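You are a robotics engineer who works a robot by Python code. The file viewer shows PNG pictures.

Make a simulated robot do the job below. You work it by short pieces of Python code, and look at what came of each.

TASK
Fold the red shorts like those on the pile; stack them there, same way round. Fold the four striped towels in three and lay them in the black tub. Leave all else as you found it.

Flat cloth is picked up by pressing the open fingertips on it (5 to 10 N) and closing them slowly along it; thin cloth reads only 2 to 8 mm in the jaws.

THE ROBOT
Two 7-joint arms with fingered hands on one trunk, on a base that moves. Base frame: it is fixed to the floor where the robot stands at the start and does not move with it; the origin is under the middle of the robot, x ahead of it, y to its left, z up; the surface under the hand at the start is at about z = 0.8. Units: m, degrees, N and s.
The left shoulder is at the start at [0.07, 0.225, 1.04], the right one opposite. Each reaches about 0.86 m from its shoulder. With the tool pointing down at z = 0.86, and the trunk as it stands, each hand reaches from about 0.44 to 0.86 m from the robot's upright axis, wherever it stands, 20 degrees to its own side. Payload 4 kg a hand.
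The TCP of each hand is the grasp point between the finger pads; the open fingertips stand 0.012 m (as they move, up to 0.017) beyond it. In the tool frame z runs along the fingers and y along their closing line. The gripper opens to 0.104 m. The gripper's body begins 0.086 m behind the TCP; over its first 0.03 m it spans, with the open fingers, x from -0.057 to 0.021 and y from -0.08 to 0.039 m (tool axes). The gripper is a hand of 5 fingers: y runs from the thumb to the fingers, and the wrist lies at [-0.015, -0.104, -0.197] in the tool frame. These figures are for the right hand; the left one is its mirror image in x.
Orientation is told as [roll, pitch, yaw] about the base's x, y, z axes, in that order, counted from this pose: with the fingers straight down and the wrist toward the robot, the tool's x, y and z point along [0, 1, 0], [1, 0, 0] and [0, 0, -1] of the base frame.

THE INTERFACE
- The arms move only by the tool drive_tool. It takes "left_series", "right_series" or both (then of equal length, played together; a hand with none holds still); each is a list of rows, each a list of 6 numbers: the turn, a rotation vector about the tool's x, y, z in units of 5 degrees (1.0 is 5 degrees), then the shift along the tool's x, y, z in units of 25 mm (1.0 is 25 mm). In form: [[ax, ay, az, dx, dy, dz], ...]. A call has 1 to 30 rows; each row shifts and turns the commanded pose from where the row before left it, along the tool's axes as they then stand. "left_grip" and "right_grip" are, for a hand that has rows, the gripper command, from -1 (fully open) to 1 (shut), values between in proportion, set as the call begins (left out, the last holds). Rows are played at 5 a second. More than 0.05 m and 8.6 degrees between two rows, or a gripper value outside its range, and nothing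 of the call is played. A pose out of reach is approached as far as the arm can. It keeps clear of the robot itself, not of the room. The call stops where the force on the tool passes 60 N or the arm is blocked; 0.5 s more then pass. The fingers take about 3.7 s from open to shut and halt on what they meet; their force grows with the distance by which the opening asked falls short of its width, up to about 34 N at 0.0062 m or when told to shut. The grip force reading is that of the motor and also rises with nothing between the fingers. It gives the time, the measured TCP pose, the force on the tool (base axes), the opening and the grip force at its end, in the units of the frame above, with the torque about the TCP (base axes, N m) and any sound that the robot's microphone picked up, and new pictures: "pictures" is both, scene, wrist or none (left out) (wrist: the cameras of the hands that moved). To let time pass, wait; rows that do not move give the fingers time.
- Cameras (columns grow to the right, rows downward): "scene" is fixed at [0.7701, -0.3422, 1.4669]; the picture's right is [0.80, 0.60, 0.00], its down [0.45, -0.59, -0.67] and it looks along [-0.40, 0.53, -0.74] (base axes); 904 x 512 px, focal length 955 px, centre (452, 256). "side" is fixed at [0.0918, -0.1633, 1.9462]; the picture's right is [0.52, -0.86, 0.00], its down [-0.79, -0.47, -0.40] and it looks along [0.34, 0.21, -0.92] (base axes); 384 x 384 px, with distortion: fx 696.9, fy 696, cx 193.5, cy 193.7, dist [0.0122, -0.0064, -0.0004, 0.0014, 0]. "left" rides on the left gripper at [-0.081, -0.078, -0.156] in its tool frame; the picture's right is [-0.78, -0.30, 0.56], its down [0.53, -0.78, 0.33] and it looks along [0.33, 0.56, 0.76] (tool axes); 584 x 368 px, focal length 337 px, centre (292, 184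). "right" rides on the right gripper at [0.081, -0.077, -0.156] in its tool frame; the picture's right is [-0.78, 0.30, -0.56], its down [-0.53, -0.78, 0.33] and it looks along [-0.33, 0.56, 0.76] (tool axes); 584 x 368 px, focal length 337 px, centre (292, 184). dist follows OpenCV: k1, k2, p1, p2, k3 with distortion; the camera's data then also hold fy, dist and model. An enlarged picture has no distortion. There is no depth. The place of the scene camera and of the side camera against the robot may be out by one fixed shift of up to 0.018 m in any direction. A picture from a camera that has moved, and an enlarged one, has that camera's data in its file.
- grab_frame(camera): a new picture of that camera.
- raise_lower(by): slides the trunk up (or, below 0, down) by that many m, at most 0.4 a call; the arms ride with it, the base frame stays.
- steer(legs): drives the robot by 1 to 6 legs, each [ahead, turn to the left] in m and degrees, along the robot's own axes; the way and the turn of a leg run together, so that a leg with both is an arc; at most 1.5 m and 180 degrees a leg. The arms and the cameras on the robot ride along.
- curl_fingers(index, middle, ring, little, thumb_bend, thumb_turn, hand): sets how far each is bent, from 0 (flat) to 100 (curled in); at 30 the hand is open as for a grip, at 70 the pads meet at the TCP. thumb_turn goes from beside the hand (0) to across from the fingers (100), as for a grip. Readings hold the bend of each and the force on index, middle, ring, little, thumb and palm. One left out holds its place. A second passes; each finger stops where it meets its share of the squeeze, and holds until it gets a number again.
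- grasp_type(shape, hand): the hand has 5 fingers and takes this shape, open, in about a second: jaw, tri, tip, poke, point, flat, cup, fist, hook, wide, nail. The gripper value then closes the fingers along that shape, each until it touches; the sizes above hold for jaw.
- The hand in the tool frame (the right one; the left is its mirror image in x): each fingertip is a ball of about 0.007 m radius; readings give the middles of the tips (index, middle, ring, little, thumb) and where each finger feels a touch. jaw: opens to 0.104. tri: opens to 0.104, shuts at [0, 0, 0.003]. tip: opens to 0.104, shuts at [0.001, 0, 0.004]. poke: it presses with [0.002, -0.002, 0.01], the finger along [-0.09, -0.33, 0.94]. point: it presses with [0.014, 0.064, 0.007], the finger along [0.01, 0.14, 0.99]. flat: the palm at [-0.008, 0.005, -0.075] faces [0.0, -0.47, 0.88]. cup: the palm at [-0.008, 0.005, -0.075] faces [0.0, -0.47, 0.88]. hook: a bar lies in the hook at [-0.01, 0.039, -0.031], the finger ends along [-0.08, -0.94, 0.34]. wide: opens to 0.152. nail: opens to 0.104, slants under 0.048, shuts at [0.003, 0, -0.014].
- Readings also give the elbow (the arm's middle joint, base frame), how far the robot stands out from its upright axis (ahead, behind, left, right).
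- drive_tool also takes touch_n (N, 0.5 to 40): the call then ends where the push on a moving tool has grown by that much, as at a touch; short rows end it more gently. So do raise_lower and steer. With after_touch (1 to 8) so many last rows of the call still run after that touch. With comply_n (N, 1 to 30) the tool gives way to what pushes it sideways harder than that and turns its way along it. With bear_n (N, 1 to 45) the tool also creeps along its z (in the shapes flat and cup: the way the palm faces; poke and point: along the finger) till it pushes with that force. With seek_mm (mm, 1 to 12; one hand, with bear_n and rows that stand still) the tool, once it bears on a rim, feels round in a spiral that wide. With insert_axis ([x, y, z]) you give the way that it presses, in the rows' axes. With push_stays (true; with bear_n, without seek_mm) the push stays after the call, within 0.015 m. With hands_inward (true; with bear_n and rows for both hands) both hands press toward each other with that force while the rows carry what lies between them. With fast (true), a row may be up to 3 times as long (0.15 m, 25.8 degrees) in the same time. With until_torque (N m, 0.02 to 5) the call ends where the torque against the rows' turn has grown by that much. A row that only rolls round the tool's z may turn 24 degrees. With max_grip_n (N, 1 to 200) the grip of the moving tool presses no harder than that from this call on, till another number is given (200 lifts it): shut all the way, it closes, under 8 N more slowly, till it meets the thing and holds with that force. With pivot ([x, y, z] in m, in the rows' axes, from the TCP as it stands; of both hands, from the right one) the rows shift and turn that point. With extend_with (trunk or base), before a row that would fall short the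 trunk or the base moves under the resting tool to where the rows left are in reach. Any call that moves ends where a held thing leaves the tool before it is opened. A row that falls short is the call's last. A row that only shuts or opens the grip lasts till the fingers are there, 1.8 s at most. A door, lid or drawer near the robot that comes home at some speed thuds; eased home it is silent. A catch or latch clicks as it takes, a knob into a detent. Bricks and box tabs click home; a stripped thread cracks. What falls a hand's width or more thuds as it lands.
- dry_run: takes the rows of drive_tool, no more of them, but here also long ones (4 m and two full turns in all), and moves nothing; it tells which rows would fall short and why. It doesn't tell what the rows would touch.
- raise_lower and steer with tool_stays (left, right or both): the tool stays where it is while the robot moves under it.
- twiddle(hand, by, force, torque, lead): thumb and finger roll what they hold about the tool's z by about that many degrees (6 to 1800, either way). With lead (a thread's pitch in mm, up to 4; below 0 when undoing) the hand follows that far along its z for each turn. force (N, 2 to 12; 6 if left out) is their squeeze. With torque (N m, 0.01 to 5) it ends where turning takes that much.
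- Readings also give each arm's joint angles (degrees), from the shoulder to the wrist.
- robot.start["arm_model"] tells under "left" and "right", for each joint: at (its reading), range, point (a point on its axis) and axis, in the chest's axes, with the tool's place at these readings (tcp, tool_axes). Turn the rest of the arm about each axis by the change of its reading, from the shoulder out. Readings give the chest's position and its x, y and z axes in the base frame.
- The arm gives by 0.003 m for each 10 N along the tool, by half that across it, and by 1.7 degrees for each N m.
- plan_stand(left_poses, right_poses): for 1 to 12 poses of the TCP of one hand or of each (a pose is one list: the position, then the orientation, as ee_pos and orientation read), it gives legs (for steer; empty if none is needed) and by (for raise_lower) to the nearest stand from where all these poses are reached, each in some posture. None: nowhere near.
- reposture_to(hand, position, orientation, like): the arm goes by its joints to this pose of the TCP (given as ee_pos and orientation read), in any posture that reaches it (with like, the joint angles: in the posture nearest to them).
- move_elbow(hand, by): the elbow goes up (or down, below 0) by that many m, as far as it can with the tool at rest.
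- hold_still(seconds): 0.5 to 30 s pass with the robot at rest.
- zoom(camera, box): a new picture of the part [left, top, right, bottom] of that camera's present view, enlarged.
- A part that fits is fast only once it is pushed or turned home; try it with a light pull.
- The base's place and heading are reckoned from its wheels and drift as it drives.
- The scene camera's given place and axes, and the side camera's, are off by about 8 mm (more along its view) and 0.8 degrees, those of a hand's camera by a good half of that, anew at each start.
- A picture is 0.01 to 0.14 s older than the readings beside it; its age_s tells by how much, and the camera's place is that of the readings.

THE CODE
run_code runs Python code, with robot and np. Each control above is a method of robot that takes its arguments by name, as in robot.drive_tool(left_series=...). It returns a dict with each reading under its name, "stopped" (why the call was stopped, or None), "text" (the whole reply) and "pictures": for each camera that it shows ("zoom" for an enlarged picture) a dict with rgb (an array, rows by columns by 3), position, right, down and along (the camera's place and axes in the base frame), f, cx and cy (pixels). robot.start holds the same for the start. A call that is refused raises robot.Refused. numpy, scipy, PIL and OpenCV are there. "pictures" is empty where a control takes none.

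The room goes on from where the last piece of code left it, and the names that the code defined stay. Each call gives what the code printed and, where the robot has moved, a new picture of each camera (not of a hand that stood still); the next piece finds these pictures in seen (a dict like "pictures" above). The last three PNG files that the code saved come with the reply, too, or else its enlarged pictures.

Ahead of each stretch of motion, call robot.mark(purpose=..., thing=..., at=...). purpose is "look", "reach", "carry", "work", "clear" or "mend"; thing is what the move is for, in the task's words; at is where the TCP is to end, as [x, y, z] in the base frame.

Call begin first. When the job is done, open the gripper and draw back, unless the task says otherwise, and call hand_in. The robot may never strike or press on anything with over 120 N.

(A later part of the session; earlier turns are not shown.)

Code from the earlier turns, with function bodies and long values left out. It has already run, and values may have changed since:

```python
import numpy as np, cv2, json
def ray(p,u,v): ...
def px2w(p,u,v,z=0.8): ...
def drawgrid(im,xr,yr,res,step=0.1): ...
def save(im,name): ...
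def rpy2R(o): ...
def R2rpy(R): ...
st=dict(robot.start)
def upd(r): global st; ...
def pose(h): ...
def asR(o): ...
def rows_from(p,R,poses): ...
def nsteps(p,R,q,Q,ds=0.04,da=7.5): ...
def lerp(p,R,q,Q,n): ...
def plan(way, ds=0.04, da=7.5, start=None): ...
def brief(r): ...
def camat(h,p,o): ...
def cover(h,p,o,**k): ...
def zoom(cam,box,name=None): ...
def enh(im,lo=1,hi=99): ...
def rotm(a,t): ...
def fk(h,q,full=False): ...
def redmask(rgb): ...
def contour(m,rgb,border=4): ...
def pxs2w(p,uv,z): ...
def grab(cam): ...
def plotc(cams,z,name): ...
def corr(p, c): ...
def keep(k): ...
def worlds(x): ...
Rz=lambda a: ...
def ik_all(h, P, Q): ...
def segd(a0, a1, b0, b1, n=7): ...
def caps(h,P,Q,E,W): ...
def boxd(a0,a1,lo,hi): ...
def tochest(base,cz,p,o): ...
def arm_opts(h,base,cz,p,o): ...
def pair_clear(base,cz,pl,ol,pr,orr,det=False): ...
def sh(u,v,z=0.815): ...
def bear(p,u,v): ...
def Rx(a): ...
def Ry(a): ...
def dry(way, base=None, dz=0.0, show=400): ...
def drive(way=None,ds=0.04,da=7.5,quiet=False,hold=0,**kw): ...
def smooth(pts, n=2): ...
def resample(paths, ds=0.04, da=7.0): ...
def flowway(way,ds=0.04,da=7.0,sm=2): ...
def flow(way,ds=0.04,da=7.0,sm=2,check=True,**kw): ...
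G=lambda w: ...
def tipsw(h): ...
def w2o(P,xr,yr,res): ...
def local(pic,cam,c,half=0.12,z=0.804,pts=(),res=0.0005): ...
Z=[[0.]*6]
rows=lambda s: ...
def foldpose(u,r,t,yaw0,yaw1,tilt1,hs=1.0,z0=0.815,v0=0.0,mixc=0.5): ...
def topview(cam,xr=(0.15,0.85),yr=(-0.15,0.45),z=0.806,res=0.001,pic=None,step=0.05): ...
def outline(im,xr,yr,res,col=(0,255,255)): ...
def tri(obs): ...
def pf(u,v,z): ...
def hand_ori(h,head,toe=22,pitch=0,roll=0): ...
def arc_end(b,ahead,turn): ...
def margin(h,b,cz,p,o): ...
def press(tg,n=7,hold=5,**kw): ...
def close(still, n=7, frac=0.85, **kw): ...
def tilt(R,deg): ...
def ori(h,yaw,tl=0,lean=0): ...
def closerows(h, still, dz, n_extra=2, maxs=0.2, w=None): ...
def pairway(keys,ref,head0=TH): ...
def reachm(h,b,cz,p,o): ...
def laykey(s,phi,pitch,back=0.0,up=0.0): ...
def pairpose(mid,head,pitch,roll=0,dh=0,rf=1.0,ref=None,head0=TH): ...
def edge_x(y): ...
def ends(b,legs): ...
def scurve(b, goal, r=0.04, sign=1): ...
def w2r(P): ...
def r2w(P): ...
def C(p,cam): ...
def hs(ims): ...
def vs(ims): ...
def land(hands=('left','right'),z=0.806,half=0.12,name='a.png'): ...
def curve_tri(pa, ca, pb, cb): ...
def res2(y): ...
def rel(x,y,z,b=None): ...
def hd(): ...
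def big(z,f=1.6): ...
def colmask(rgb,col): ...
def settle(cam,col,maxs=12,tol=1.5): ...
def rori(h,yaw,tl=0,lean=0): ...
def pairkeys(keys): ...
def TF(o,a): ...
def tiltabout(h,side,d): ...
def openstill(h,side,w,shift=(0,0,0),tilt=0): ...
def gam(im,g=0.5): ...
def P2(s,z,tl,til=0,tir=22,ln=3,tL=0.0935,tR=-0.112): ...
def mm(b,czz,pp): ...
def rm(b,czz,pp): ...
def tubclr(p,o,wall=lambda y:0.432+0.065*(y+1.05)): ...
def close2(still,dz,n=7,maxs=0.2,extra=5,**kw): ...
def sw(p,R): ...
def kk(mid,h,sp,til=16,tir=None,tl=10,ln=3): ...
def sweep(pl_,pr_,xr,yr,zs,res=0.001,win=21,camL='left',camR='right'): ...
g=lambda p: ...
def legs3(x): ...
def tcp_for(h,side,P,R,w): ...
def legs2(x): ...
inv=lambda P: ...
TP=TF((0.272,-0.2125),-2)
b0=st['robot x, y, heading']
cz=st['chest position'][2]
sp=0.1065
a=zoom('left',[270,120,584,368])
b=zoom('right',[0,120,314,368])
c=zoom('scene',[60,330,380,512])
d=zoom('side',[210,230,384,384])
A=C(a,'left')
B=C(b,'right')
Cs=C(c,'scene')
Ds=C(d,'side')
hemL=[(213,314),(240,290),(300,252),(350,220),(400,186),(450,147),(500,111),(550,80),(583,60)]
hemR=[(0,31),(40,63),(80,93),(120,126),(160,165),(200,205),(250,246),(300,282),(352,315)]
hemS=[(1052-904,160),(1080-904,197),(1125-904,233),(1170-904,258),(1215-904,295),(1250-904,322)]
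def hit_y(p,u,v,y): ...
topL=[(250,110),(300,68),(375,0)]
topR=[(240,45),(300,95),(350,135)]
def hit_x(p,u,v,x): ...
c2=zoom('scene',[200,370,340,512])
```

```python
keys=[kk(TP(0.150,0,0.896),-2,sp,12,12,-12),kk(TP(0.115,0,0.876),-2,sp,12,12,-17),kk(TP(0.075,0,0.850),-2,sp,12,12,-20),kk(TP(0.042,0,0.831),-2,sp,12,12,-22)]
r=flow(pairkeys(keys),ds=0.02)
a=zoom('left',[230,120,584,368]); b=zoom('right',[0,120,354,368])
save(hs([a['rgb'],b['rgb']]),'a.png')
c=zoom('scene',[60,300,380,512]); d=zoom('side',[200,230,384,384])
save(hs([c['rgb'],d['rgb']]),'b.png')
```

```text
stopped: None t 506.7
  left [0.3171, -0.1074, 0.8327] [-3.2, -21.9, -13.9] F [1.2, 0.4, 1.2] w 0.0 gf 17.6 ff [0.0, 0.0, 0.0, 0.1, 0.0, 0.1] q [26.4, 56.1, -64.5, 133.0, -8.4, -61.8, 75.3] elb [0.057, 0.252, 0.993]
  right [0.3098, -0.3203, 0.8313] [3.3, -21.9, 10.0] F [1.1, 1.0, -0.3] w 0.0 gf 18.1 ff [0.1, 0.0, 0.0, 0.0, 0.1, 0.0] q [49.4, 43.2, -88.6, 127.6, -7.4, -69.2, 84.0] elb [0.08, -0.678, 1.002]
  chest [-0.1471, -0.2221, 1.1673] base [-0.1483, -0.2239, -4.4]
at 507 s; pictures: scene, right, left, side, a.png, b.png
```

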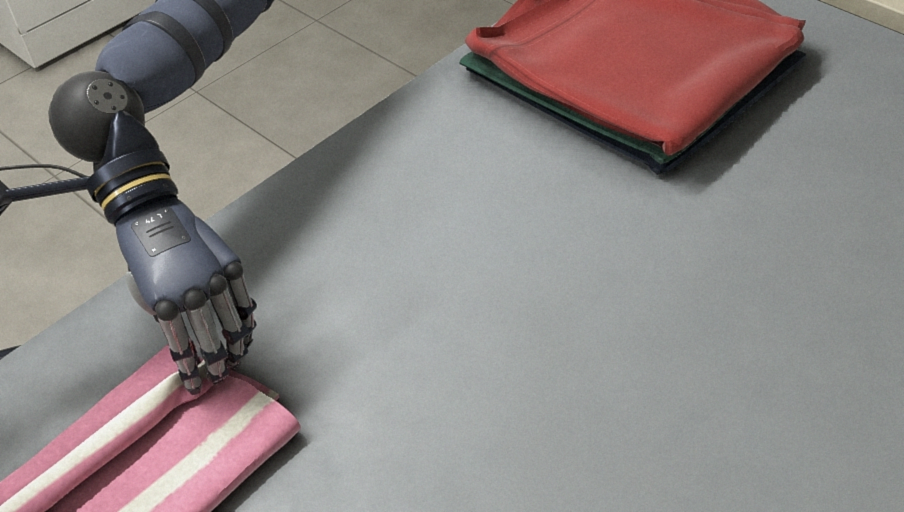

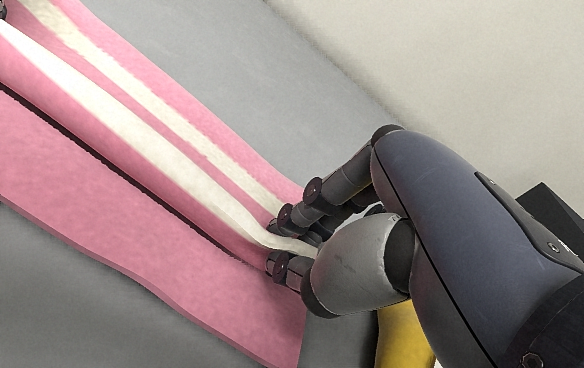

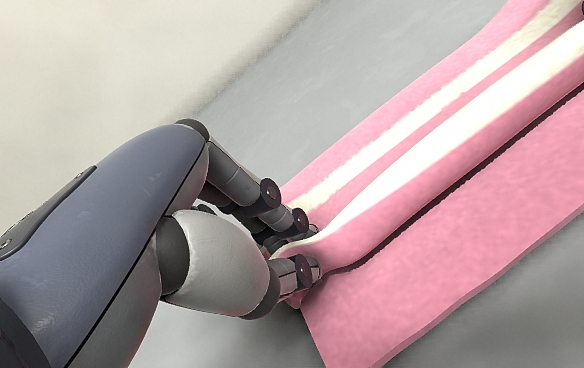

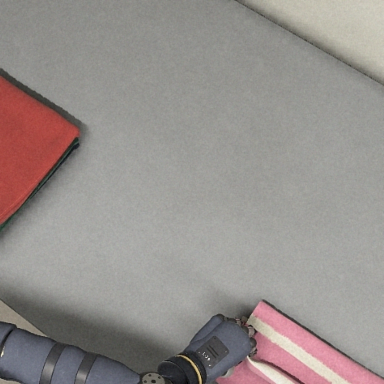

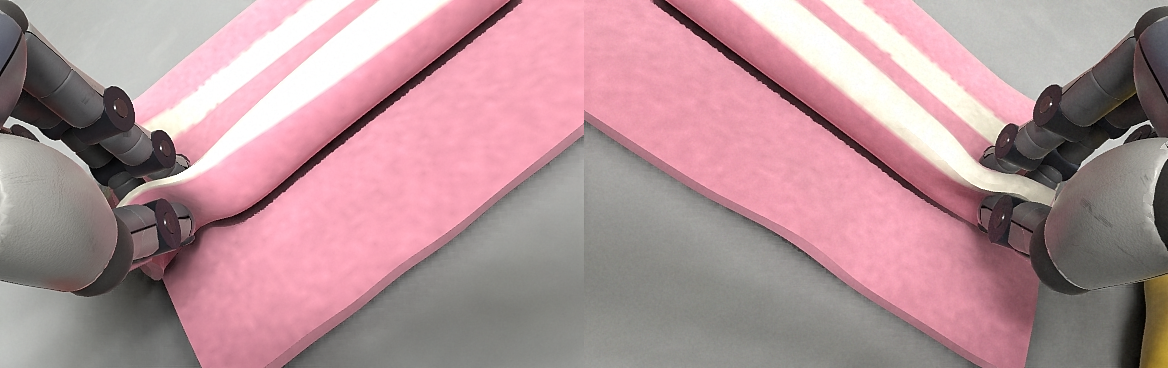

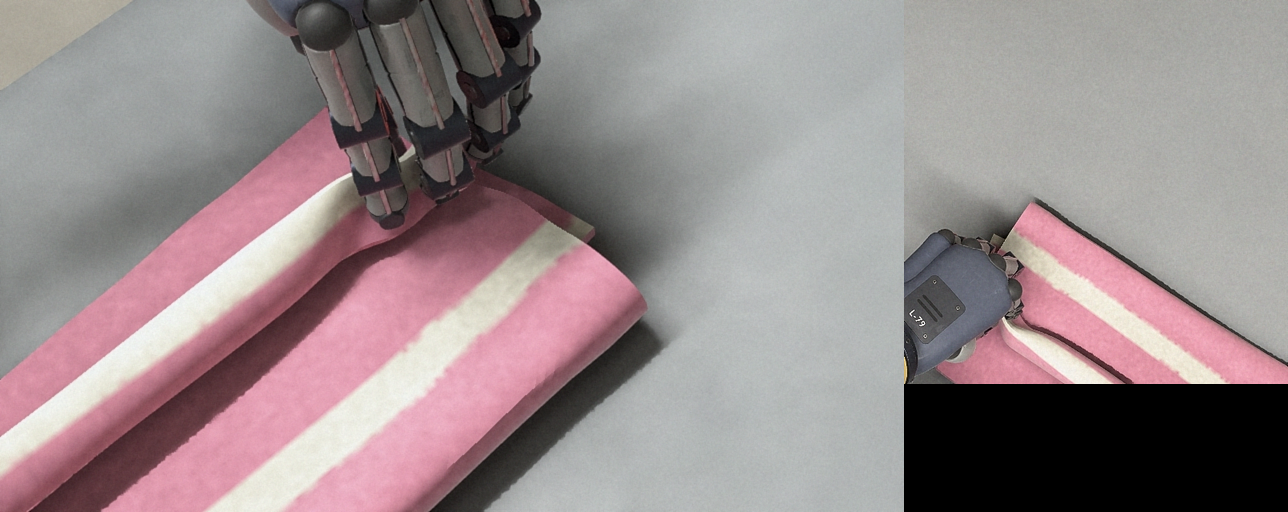

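```python
A=C(a,'left'); B=C(b,'right'); Cs=C(c,'scene'); Ds=C(d,'side')
xr=(0.22,0.50); yr=(-0.40,-0.02)
ims=[topview(cam,xr,yr,z=0.82,res=0.0007) for cam in ('left','right')]
ims2=[topview(cam,xr,yr,z=0.82,res=0.0007) for cam in ('scene','side')]
save(vs([hs(ims),hs(ims2)]),'a.png')
print('hinge',px2w(Ds,1038-904,200,0.815),px2w(Ds,1287-904,362,0.815),px2w(Cs,648,308,0.815))
print('near',px2w(A,270,366,0.806),px2w(A,583,130,0.806),px2w(B,0,115,0.806),px2w(B,390,366,0.806))
for z in (0.83,0.835,0.84,0.845): print(z,'stripe c',np.round(px2w(Cs,150,345,z),3),np.round(px2w(A,330,70,z),3),np.round(px2w(B,240,70,z),3),np.round(px2w(Ds,1075-904,367,z),3))
```

```text
hinge [ 0.415 -0.087  0.815] [ 0.403 -0.313  0.815] [ 0.413 -0.083  0.815]
near [ 0.255 -0.109  0.806] [ 0.254 -0.22   0.806] [ 0.253 -0.201  0.806] [ 0.256 -0.34   0.806]
0.83 stripe c [ 0.303 -0.194  0.83 ] [ 0.311 -0.186  0.83 ] [ 0.301 -0.24   0.83 ] [ 0.311 -0.175  0.83 ]
0.835 stripe c [ 0.306 -0.195  0.835] [ 0.306 -0.184  0.835] [ 0.296 -0.241  0.835] [ 0.31  -0.175  0.835]
0.84 stripe c [ 0.31  -0.196  0.84 ] [ 0.3   -0.183  0.84 ] [ 0.29  -0.243  0.84 ] [ 0.309 -0.175  0.84 ]
0.845 stripe c [ 0.313 -0.197  0.845] [ 0.295 -0.181  0.845] [ 0.285 -0.244  0.845] [ 0.308 -0.175  0.845]
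at 507 s; pictures: a.png
```

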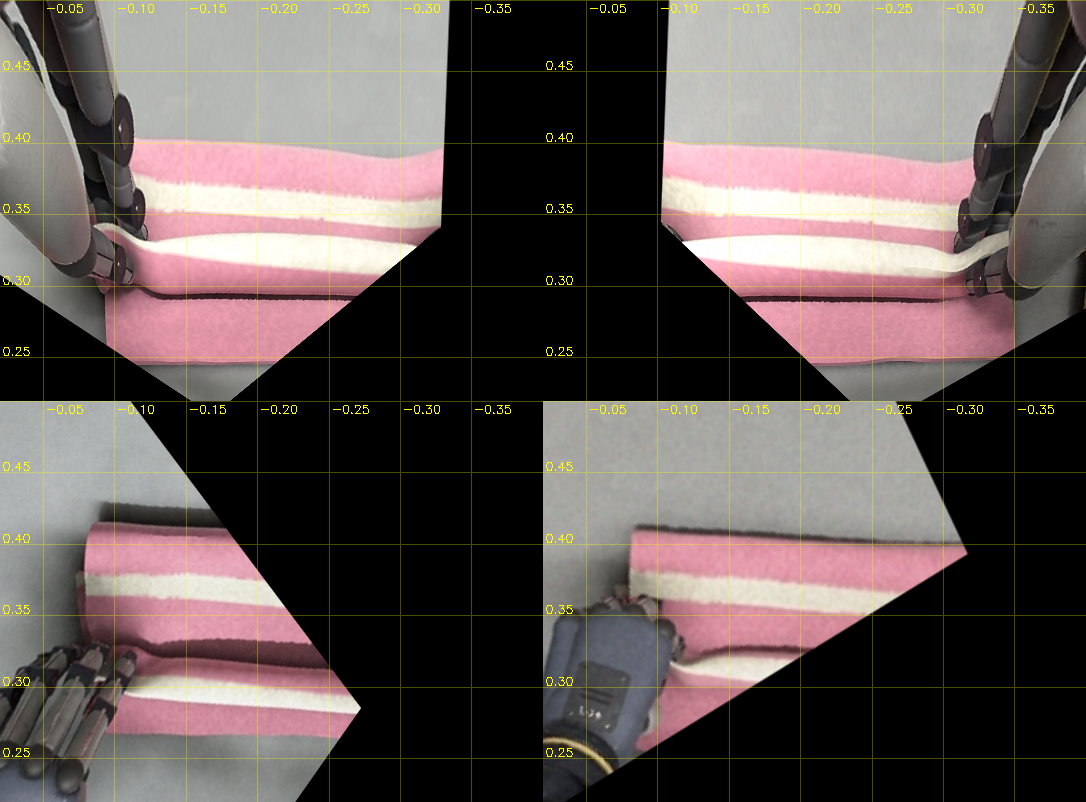

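```python
for h in ('left','right'): print(h,np.round(tipsw(h),3).tolist())
u=Rz(-2)@np.array([1,0,0])
way={h:[openstill(h,'fingers',0.02,-0.004*u+[0,0,0.0],3),openstill(h,'fingers',0.045,-0.012*u+[0,0,0.0],12),openstill(h,'fingers',0.05,-0.022*u+[0,0,0.0],15)] for h in ('left','right')}
for h in way:
    for p,R in way[h]: print(h,np.round(p,3),rori(R) if False else '')
print(dry(way))
```

```text
left [[0.319, -0.118, 0.831], [0.324, -0.099, 0.829], [0.324, -0.08, 0.83], [0.324, -0.065, 0.843], [0.306, -0.106, 0.824]]
right [[0.317, -0.31, 0.829], [0.321, -0.329, 0.828], [0.315, -0.348, 0.83], [0.316, -0.363, 0.841], [0.301, -0.321, 0.824]]
left [ 0.304 -0.105  0.83 ] 
left [ 0.284 -0.101  0.83 ] 
left [ 0.271 -0.1    0.832] 
right [ 0.297 -0.322  0.828] 
right [ 0.276 -0.324  0.829] 
right [ 0.264 -0.324  0.83 ] 
every row is in reach
at 507 s; pictures: scene, side
```

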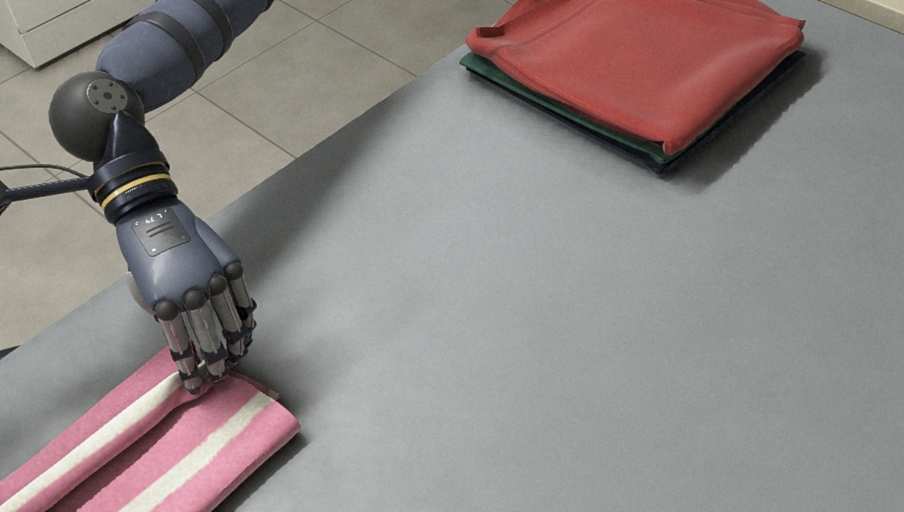

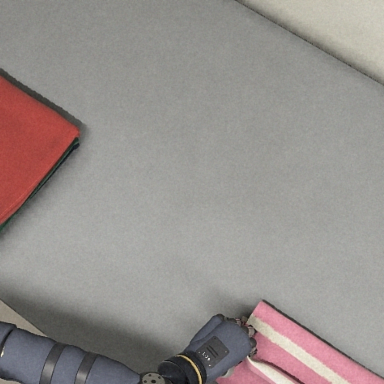

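```python
robot.mark(purpose='clear',thing='pink striped towel',at=[float(x) for x in way['left'][-1][0]])
w=resample({h:[pose(h)]+way[h] for h in way},0.0045,7)
rs={h:Z*1+rows_from(*pose(h),w[h]) for h in w}
print(len(rs['left']))
r=upd(robot.drive_tool(left_series=rs['left'],right_series=rs['right'],left_grip=G(0.05),right_grip=G(0.05))); brief(r)
c=zoom('scene',[60,300,380,512]); d=zoom('side',[200,230,384,384])
save(hs([c['rgb'],d['rgb']]),'b.png')
```

```text
12
stopped: None t 510.4
  left [0.2717, -0.1006, 0.8312] [-2.8, -7.1, -14.8] F [1.5, 0.4, 1.0] w 0.0496 gf 0.1 ff [0.1, 0.1, 0.0, 0.0, 0.0, 0.0] q [31.5, 57.1, -64.3, 138.2, 12.6, -72.1, 68.2] elb [0.07, 0.254, 1.005]
  right [0.2638, -0.3237, 0.83] [3.0, -7.2, 10.8] F [1.1, -1.9, -0.6] w 0.0492 gf 0.0 ff [0.0, 0.0, 0.0, 0.0, 0.1, 0.0] q [54.2, 43.3, -87.9, 132.5, 13.3, -76.6, 78.9] elb [0.093, -0.679, 1.018]
  chest [-0.1474, -0.222, 1.1663] base [-0.1484, -0.2239, -4.4]
at 510 s; pictures: scene, right, left, side, b.png
```

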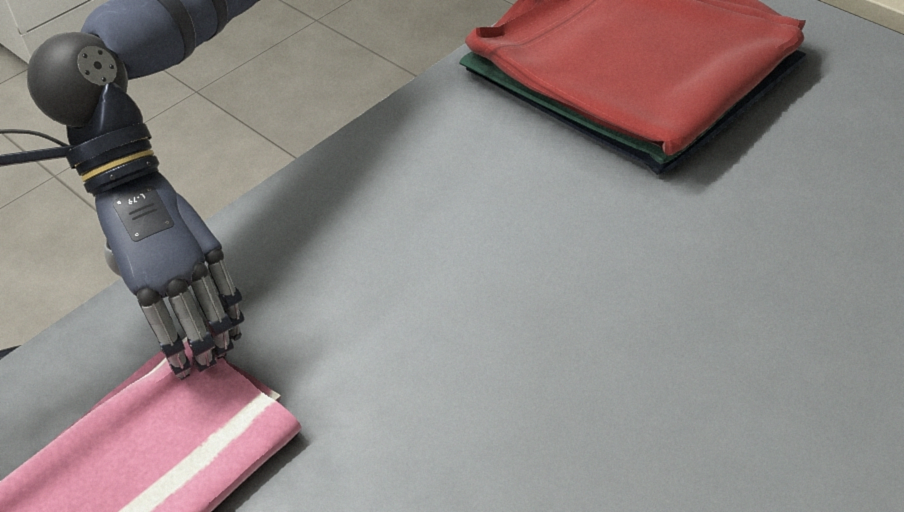

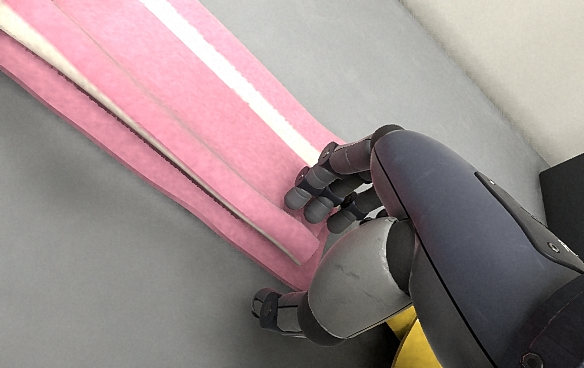

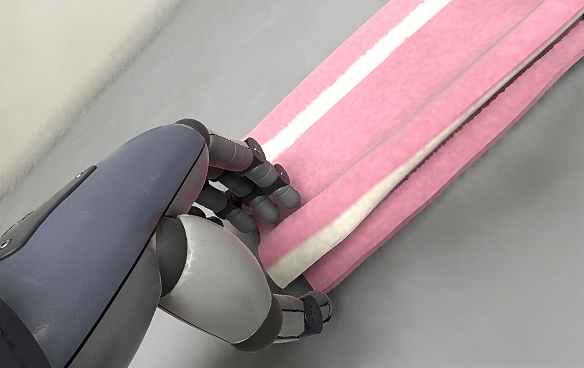

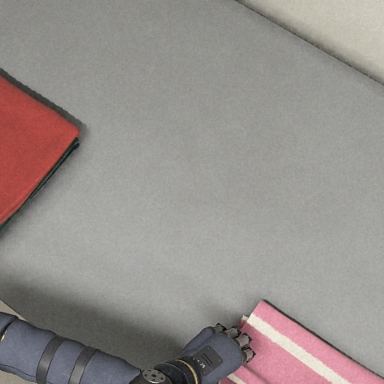

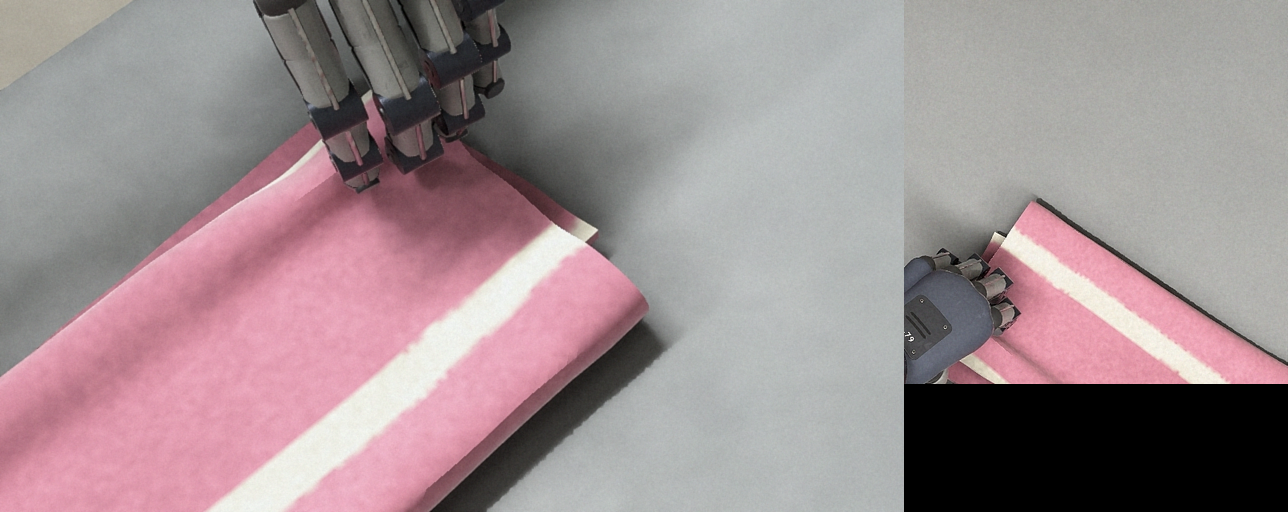

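```python
OL=ori('left',-3-13,6.5,3); OR=ori('right',-3+14,6.5,3)
w_=0.06
def grasp_from_index(h,P,R,w):
    s=1 if h=='right' else -1
    return np.array(P)-R@np.array([s*0.006,w/2+0.007,0.003])
gl=grasp_from_index('left',(0.414+0.012,-0.124,0.808),OL,w_); gr=grasp_from_index('right',(0.403+0.012,-0.312,0.808),OR,w_)
print(gl,gr,pair_clear(b0,cz,gl,OL,gr,OR))
up=np.array([0,0,1.0])
way={'left':[(pose('left')[0]+[0.004,0,0.028],ori('left',-15,-4,3)),(gl+[-0.05,0,0.045],ori('left',-16,3,3)),(gl+0.035*up,OL)],
     'right':[(pose('right')[0]+[0.004,0,0.028],ori('right',11,-4,3)),(gr+[-0.05,0,0.045],ori('right',11,3,3)),(gr+0.035*up,OR)]}
robot.mark(purpose='reach',thing='folded pink striped towel',at=[float(x) for x in gl])
r=flow(way,ds=0.03,left_grip=G(w_),right_grip=G(w_))
land(z=0.815)
```

```text
[ 0.393 -0.108  0.815] [ 0.38  -0.325  0.815] 0.043514000901796426
stopped: None t 512.0
  left [0.3923, -0.1084, 0.8494] [-3.1, 6.5, -16.2] F [0.3, 0.6, 2.0] w 0.0597 gf 0.0 ff [0.1, 0.0, 0.1, 0.1, 0.0, 0.0] q [50.9, 44.5, -60.6, 109.8, 44.8, -74.9, 47.0] elb [0.155, 0.199, 1.019]
  right [0.3801, -0.3257, 0.8507] [3.2, 6.7, 10.8] F [1.1, -1.3, 0.1] w 0.0595 gf 0.1 ff [0.0, 0.0, 0.1, 0.0, 0.0, 0.0] q [66.7, 33.4, -80.4, 104.3, 46.8, -71.6, 58.5] elb [0.155, -0.638, 1.057]
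  chest [-0.1476, -0.2221, 1.1672] base [-0.1484, -0.2239, -4.4]
at 512 s; pictures: scene, right, left, side, a.png
```

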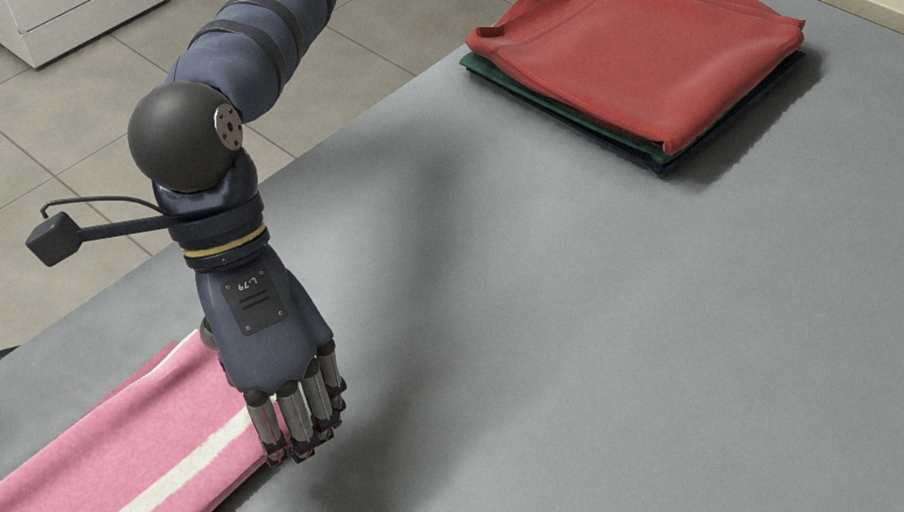

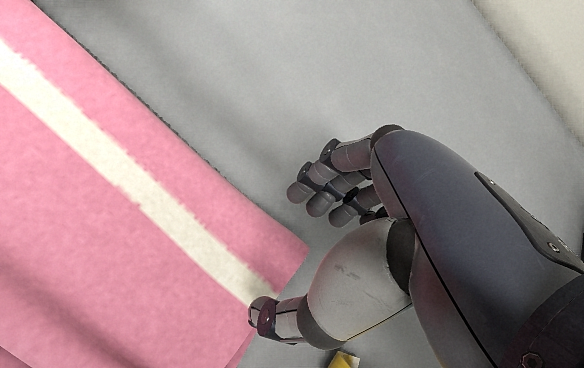

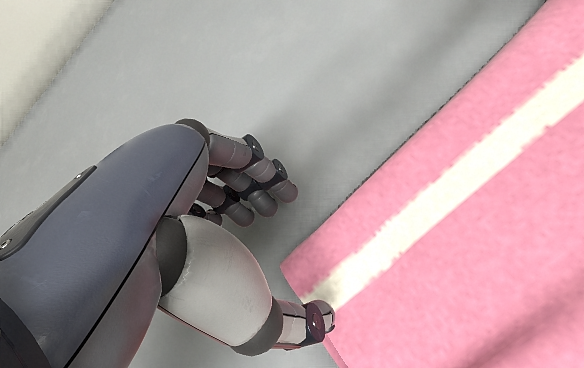

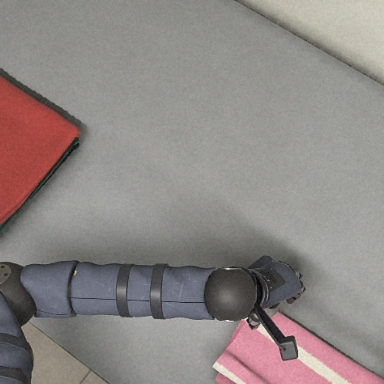

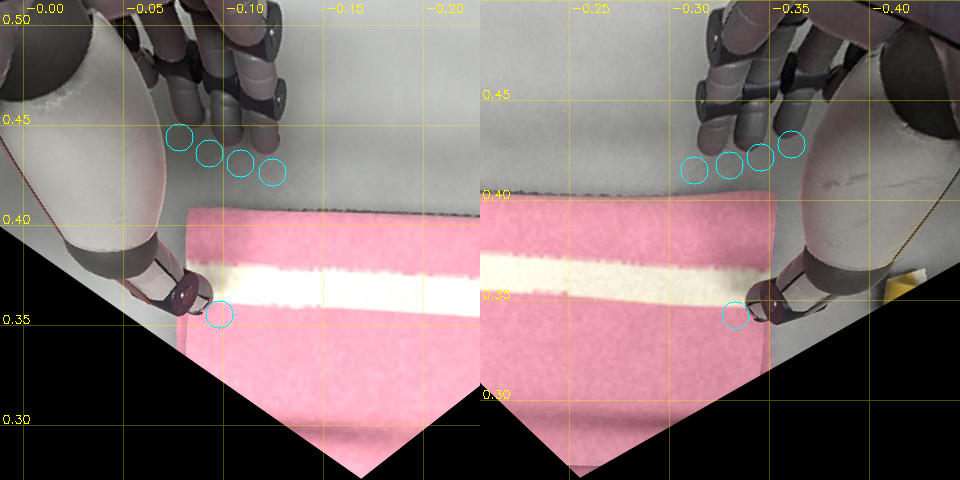

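```python
gl=gl+[-0.005,-0.007,0.002]; gr=gr+[0,0.007,0.002]
print(pair_clear(b0,cz,gl,OL,gr,OR))
r=press({'left':(gl,OL),'right':(gr,OR)},n=8,hold=6)
for h in ('left','right'): print(h,np.round(tipsw(h),4).tolist())
```

```text
0.029290539918643263
stopped: None t 514.1
  left [0.3864, -0.115, 0.8167] [-3.0, 6.4, -16.1] F [0.3, 1.1, 4.1] w 0.0593 gf 0.0 ff [0.0, 1.2, 0.1, 0.0, 0.0, 0.1] q [47.5, 43.2, -62.2, 108.3, 40.6, -71.9, 48.0] elb [0.149, 0.194, 1.004]
  right [0.3803, -0.3181, 0.8151] [2.5, 6.0, 11.2] F [-2.7, -3.0, 8.4] w 0.0585 gf 0.0 ff [0.0, 6.1, 0.1, 0.0, 0.0, 0.0] q [63.1, 31.5, -81.9, 101.4, 41.9, -68.7, 58.9] elb [0.153, -0.628, 1.038]
  chest [-0.1489, -0.2223, 1.1672] base [-0.1484, -0.2239, -4.4]
left [[0.4202, -0.1311, 0.8082], [0.4247, -0.1147, 0.8077], [0.4299, -0.0995, 0.8102], [0.438, -0.0846, 0.8219], [0.3496, -0.1045, 0.8184]]
right [[0.4154, -0.3048, 0.8077], [0.4172, -0.3222, 0.8069], [0.422, -0.3378, 0.81], [0.4287, -0.3531, 0.8214], [0.343, -0.3258, 0.8163]]
at 514 s; pictures: scene, right, left, side
```

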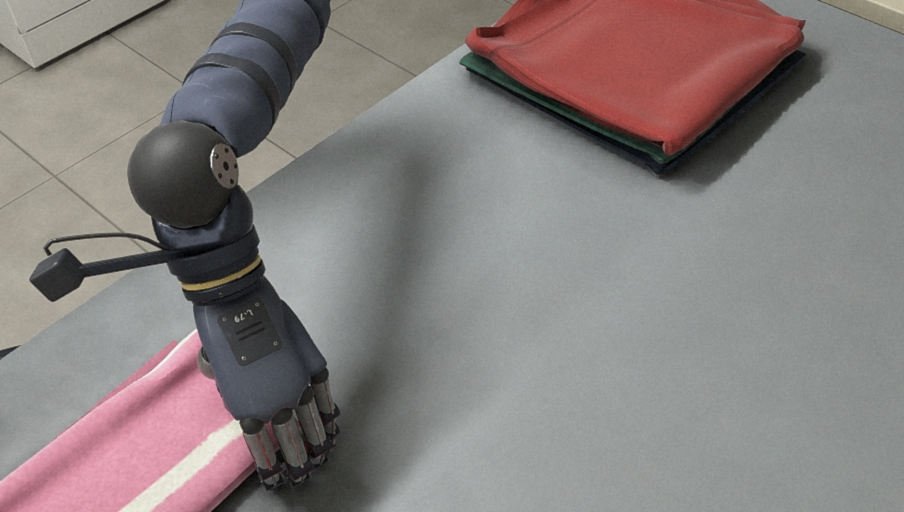

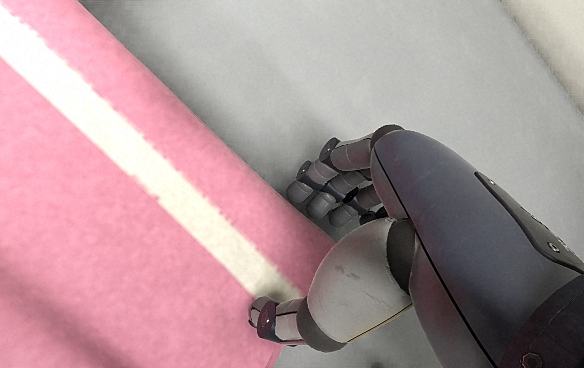

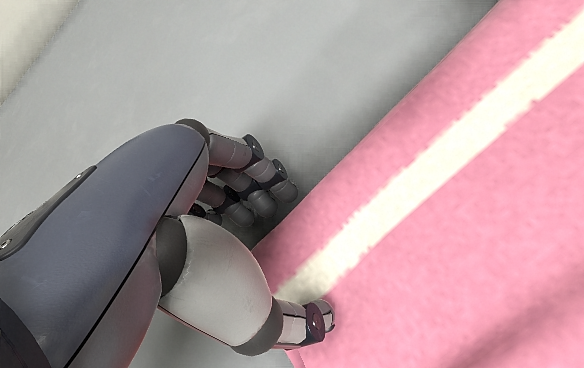

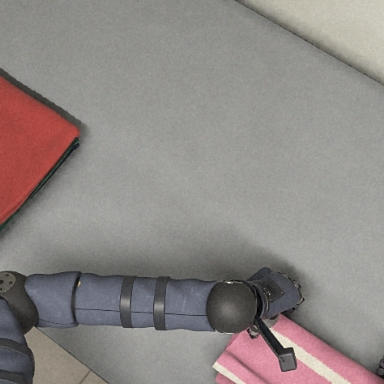

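```python
r=press({'left':tiltabout('left','fingers',-0.2),'right':tiltabout('right','fingers',-0.7)},n=8,hold=3)
for h in ('left','right'): print(h,np.round(tipsw(h),4).tolist())
```

```text
stopped: None t 515.4
  left [0.3869, -0.1154, 0.8154] [-2.9, 6.1, -16.1] F [-0.2, 2.1, 6.9] w 0.0593 gf 0.1 ff [0.1, 3.6, 0.0, 0.0, 0.0, 0.0] q [47.4, 43.1, -62.3, 108.2, 40.1, -71.6, 48.1] elb [0.149, 0.193, 1.003]
  right [0.3793, -0.3176, 0.8151] [2.6, 5.3, 11.3] F [-0.9, -1.5, 8.3] w 0.0591 gf 0.1 ff [0.0, 4.9, 0.0, 0.0, 0.0, 0.0] q [62.8, 31.8, -81.9, 102.1, 40.8, -68.4, 59.4] elb [0.151, -0.629, 1.037]
  chest [-0.1492, -0.2223, 1.1672] base [-0.1484, -0.2239, -4.3]
left [[0.4208, -0.1316, 0.8071], [0.4237, -0.1152, 0.8086], [0.4304, -0.0999, 0.8091], [0.4385, -0.0851, 0.8209], [0.3501, -0.1049, 0.8169]]
right [[0.4145, -0.3042, 0.8081], [0.418, -0.3209, 0.8065], [0.4211, -0.3372, 0.8104], [0.4277, -0.3525, 0.8218], [0.3429, -0.3247, 0.8151]]
at 515 s; pictures: scene, side
```

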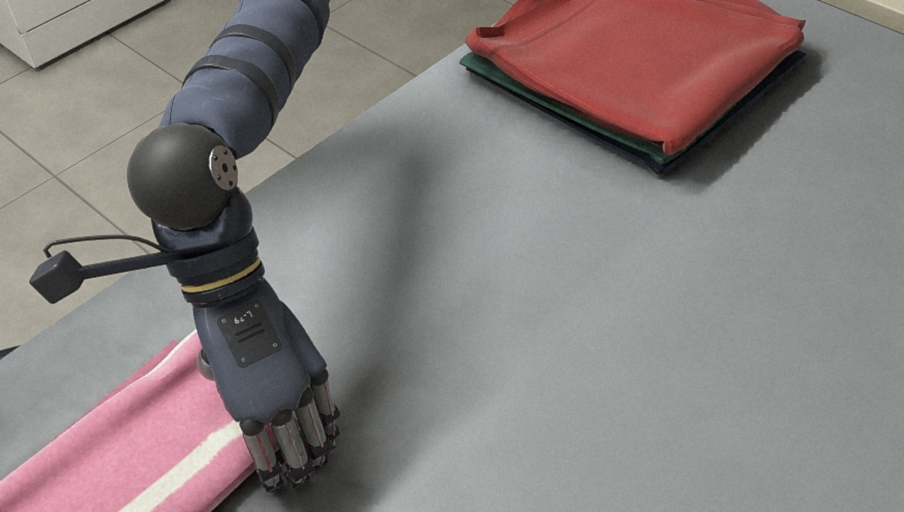

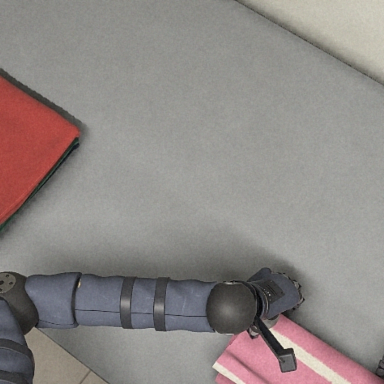

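```python
print(pair_clear(b0,cz,np.array([0.36,-0.107,0.815]),ori('left',-16,15,3),np.array([0.353,-0.323,0.815]),ori('right',11,15,3)))
r=close2({'left':'thumb','right':'thumb'},0.007,n=8,maxs=0.26,max_grip_n=18)
for h in ('left','right'): print(h,np.round(tipsw(h),4).tolist())
a=zoom('left',[230,150,450,350]); b=zoom('right',[134,150,354,350])
save(hs([a['rgb'],b['rgb']]),'a.png')
```

```text
0.030447113524288902
stopped: None t 518.9
  left [0.3608, -0.1084, 0.8146] [-3.1, 15.9, -16.4] F [0.8, -0.3, 7.4] w 0.0 gf 17.9 ff [0.0, 0.1, 0.0, 0.1, 0.0, 0.0] q [49.3, 42.4, -62.2, 107.0, 48.8, -79.2, 45.9] elb [0.156, 0.189, 1.008]
  right [0.3524, -0.3217, 0.8138] [3.2, 15.3, 11.7] F [0.0, -2.1, 7.0] w 0.0034 gf 17.8 ff [0.1, 0.0, 0.0, 0.0, 0.0, 0.0] q [63.9, 31.1, -81.0, 100.6, 51.5, -74.0, 55.5] elb [0.156, -0.626, 1.042]
  chest [-0.1492, -0.2221, 1.1673] base [-0.1484, -0.2239, -4.4]
left [[0.3598, -0.1189, 0.8102], [0.3651, -0.0986, 0.8089], [0.3687, -0.0819, 0.8115], [0.3766, -0.0677, 0.8237], [0.3445, -0.1056, 0.8147]]
right [[0.3571, -0.3149, 0.8079], [0.3592, -0.3315, 0.8077], [0.3593, -0.3489, 0.8118], [0.3661, -0.3622, 0.8213], [0.3369, -0.3218, 0.8156]]
at 519 s; pictures: scene, right, left, side, a.png
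```

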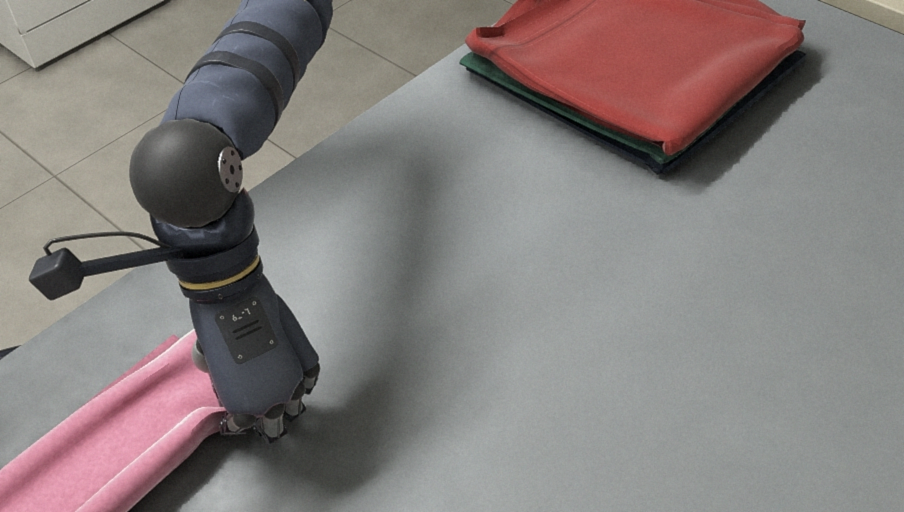

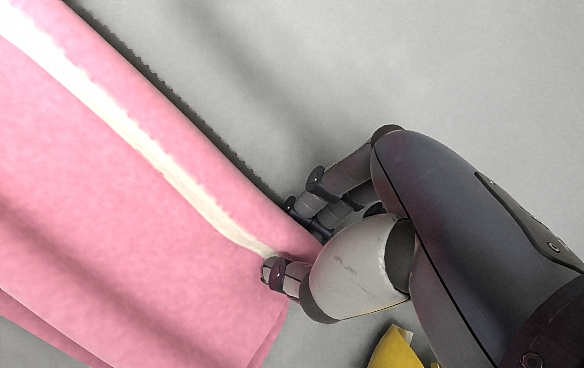

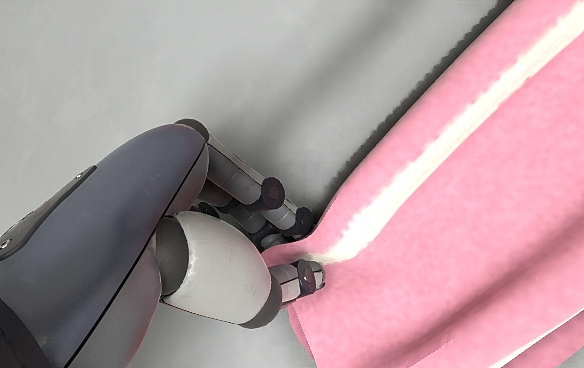

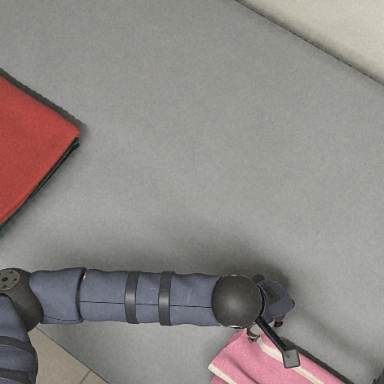

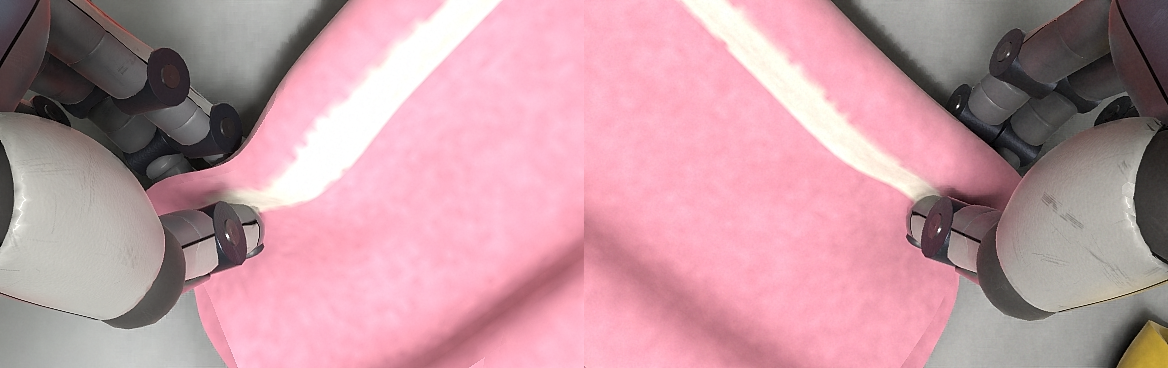

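```python
hd0=st['robot x, y, heading'][2]
mid=(pose('left')[0]+pose('right')[0])/2; sp=np.linalg.norm(pose('left')[0]-pose('right')[0])/2; print(mid,sp)
keys=[kk(mid+[-0.008,0,0.04],-2.3,sp,14,14,12),kk(mid+[-0.015,-0.005,0.12],-3,sp,15,15,6),kk(rel(0.50,0.015,1.03),hd0,sp,16,16,3),kk(rel(0.50,0,1.10),hd0,sp,16,16,2)]
pk=pairkeys(keys)
for i in range(4): print(pair_clear(b0,cz,*pk['left'][i],*pk['right'][i]))
robot.mark(purpose='carry',thing='folded pink striped towel to the black tub',at=[0.61,-0.83,0.88])
r=flow(pk,ds=0.03)
c=zoom('scene',[0,150,400,512]); save(c['rgb'],'b.png')
```

```text
[ 0.357 -0.215  0.814] 0.10673341791585239
0.033058861590646166
0.04437206882942296
0.05187556504216967
0.05344650795388667
stopped: None t 521.7
  left [0.359, -0.1554, 1.0956] [-3.1, 2.3, -20.2] F [1.6, -0.6, 0.2] w 0.0 gf 18.0 ff [0.1, 0.0, 0.0, 0.1, 0.0, 0.0] q [78.7, 36.1, -50.8, 116.1, 66.4, -101.5, 52.4] elb [0.227, 0.1559, 1.125]
  right [0.3429, -0.368, 1.0972] [2.7, 2.2, 11.7] F [1.3, 2.4, -0.9] w 0.0 gf 17.8 ff [0.1, 0.1, 0.1, 0.0, 0.0, 0.0] q [88.1, 40.8, -62.4, 115.9, 72.0, -93.0, 54.8] elb [0.149, -0.674, 1.167]
  chest [-0.1471, -0.2219, 1.1668] base [-0.1484, -0.2239, -4.4]
at 522 s; pictures: scene, right, left, side, b.png
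```

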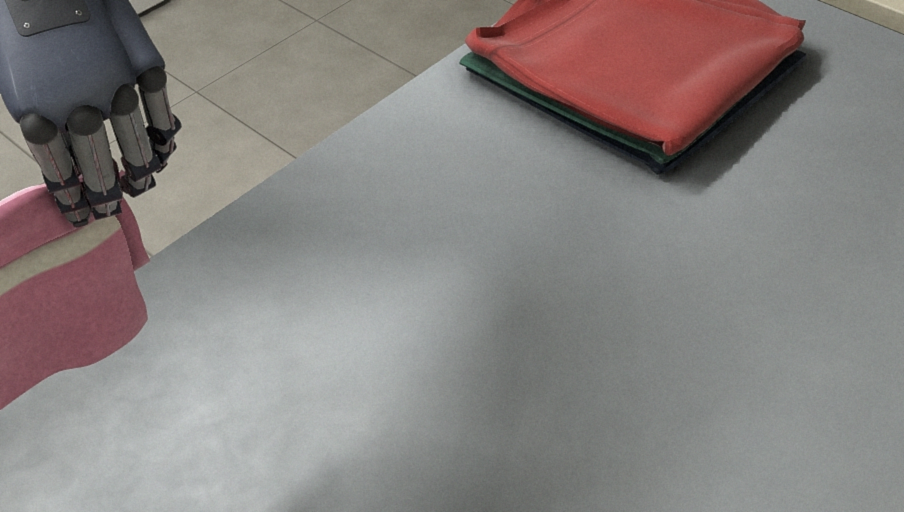

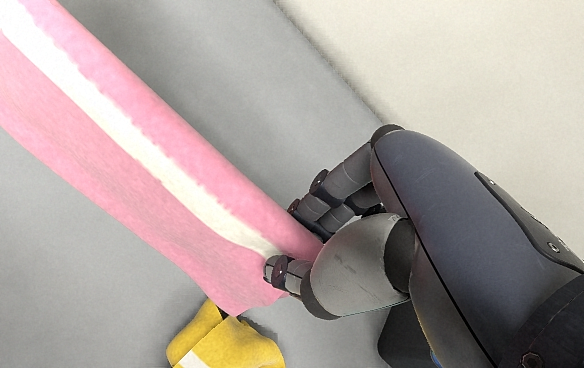

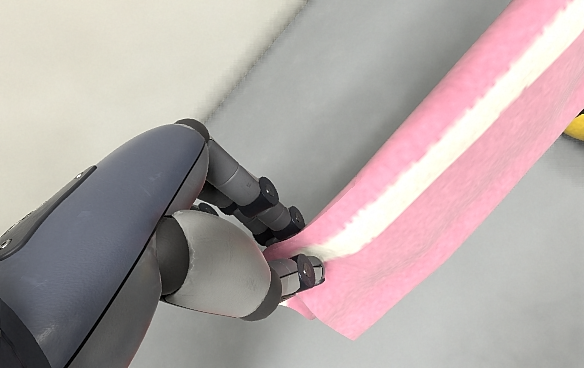

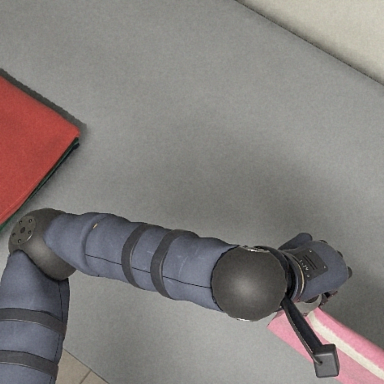

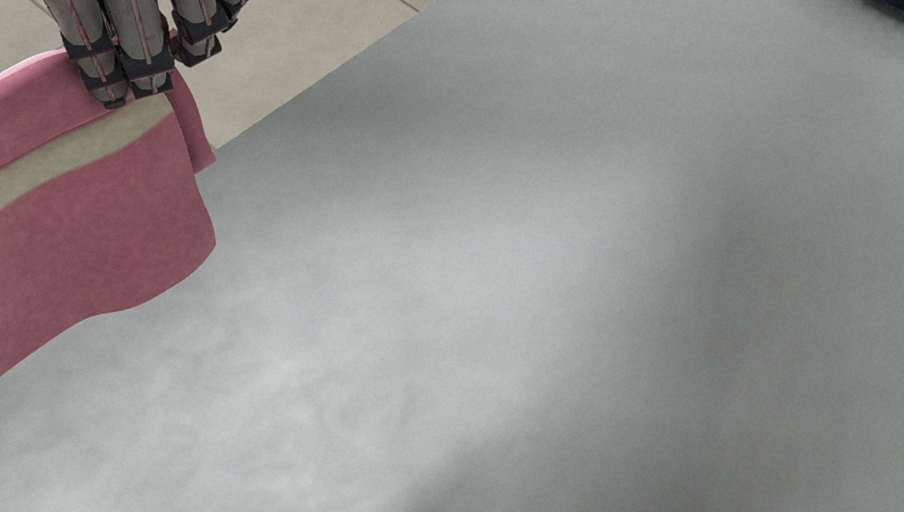

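```python
from scipy.optimize import least_squares
b=st['robot x, y, heading']; tgt=np.array([-0.096,-0.842,-5.0])
mk=lambda x:[[0.02,float(x[0])],[float(x[1]),0.0],[0.10,float(x[2])]]
print(ends(b,mk([-85,0.55,85])))
```

```text
(np.float64(-0.0679624555420047), np.float64(-0.853672561674334), -4.400000000000006)
at 522 s; pictures: none, as the robot has not moved
```

```python
s_=least_squares(lambda x:(np.array(ends(b,mk(x)))-tgt)*[100,100,1],[-85,0.55,85]); legs=mk(s_.x); print(legs,ends(b,legs),ends(b,legs[:2]))
r=upd(robot.steer(legs=legs)); brief(r); b0=st['robot x, y, heading']
pl=grab('left'); pr=grab('right')
save(hs([pl['rgb'],pr['rgb']]),'a.png')
save(hs([topview('left',(0.35,0.9),(-1.25,-0.65),z=0.91,pic=pl),topview('right',(0.35,0.9),(-1.25,-0.65),z=0.91,pic=pr)]),'b.png')
```

```text
[[0.02, -87.69816035326458], [0.5370124702487395, 0.0], [0.1, 87.09816035326459]] (np.float64(-0.09599999999966913), np.float64(-0.8419999999996778), -5.0) (np.float64(-0.1560055273969447), np.float64(-0.7740589057489522), -92.09816035326459)
stopped: None t 533.7
  left [0.4122, -0.7757, 1.0957] [-3.0, 2.2, -19.9] F [0.5, -0.1, 1.6] w 0.0 gf 17.7 ff [0.1, 0.0, 0.0, 0.1, 0.0, 0.1] q [78.6, 36.1, -50.8, 116.3, 66.2, -101.6, 52.5] elb [0.279, -0.464, 1.125]
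  right [0.3972, -0.9887, 1.0967] [2.7, 2.2, 11.8] F [0.1, -1.9, -0.8] w 0.0 gf 17.9 ff [0.1, 0.1, 0.0, 0.0, 0.0, 0.0] q [88.0, 40.8, -62.4, 116.0, 71.9, -93.1, 54.9] elb [0.205, -1.295, 1.167]
  chest [-0.0933, -0.8444, 1.1668] base [-0.099, -0.8421, -4.3]
at 534 s; pictures: scene, right, left, side, a.png, b.png
```

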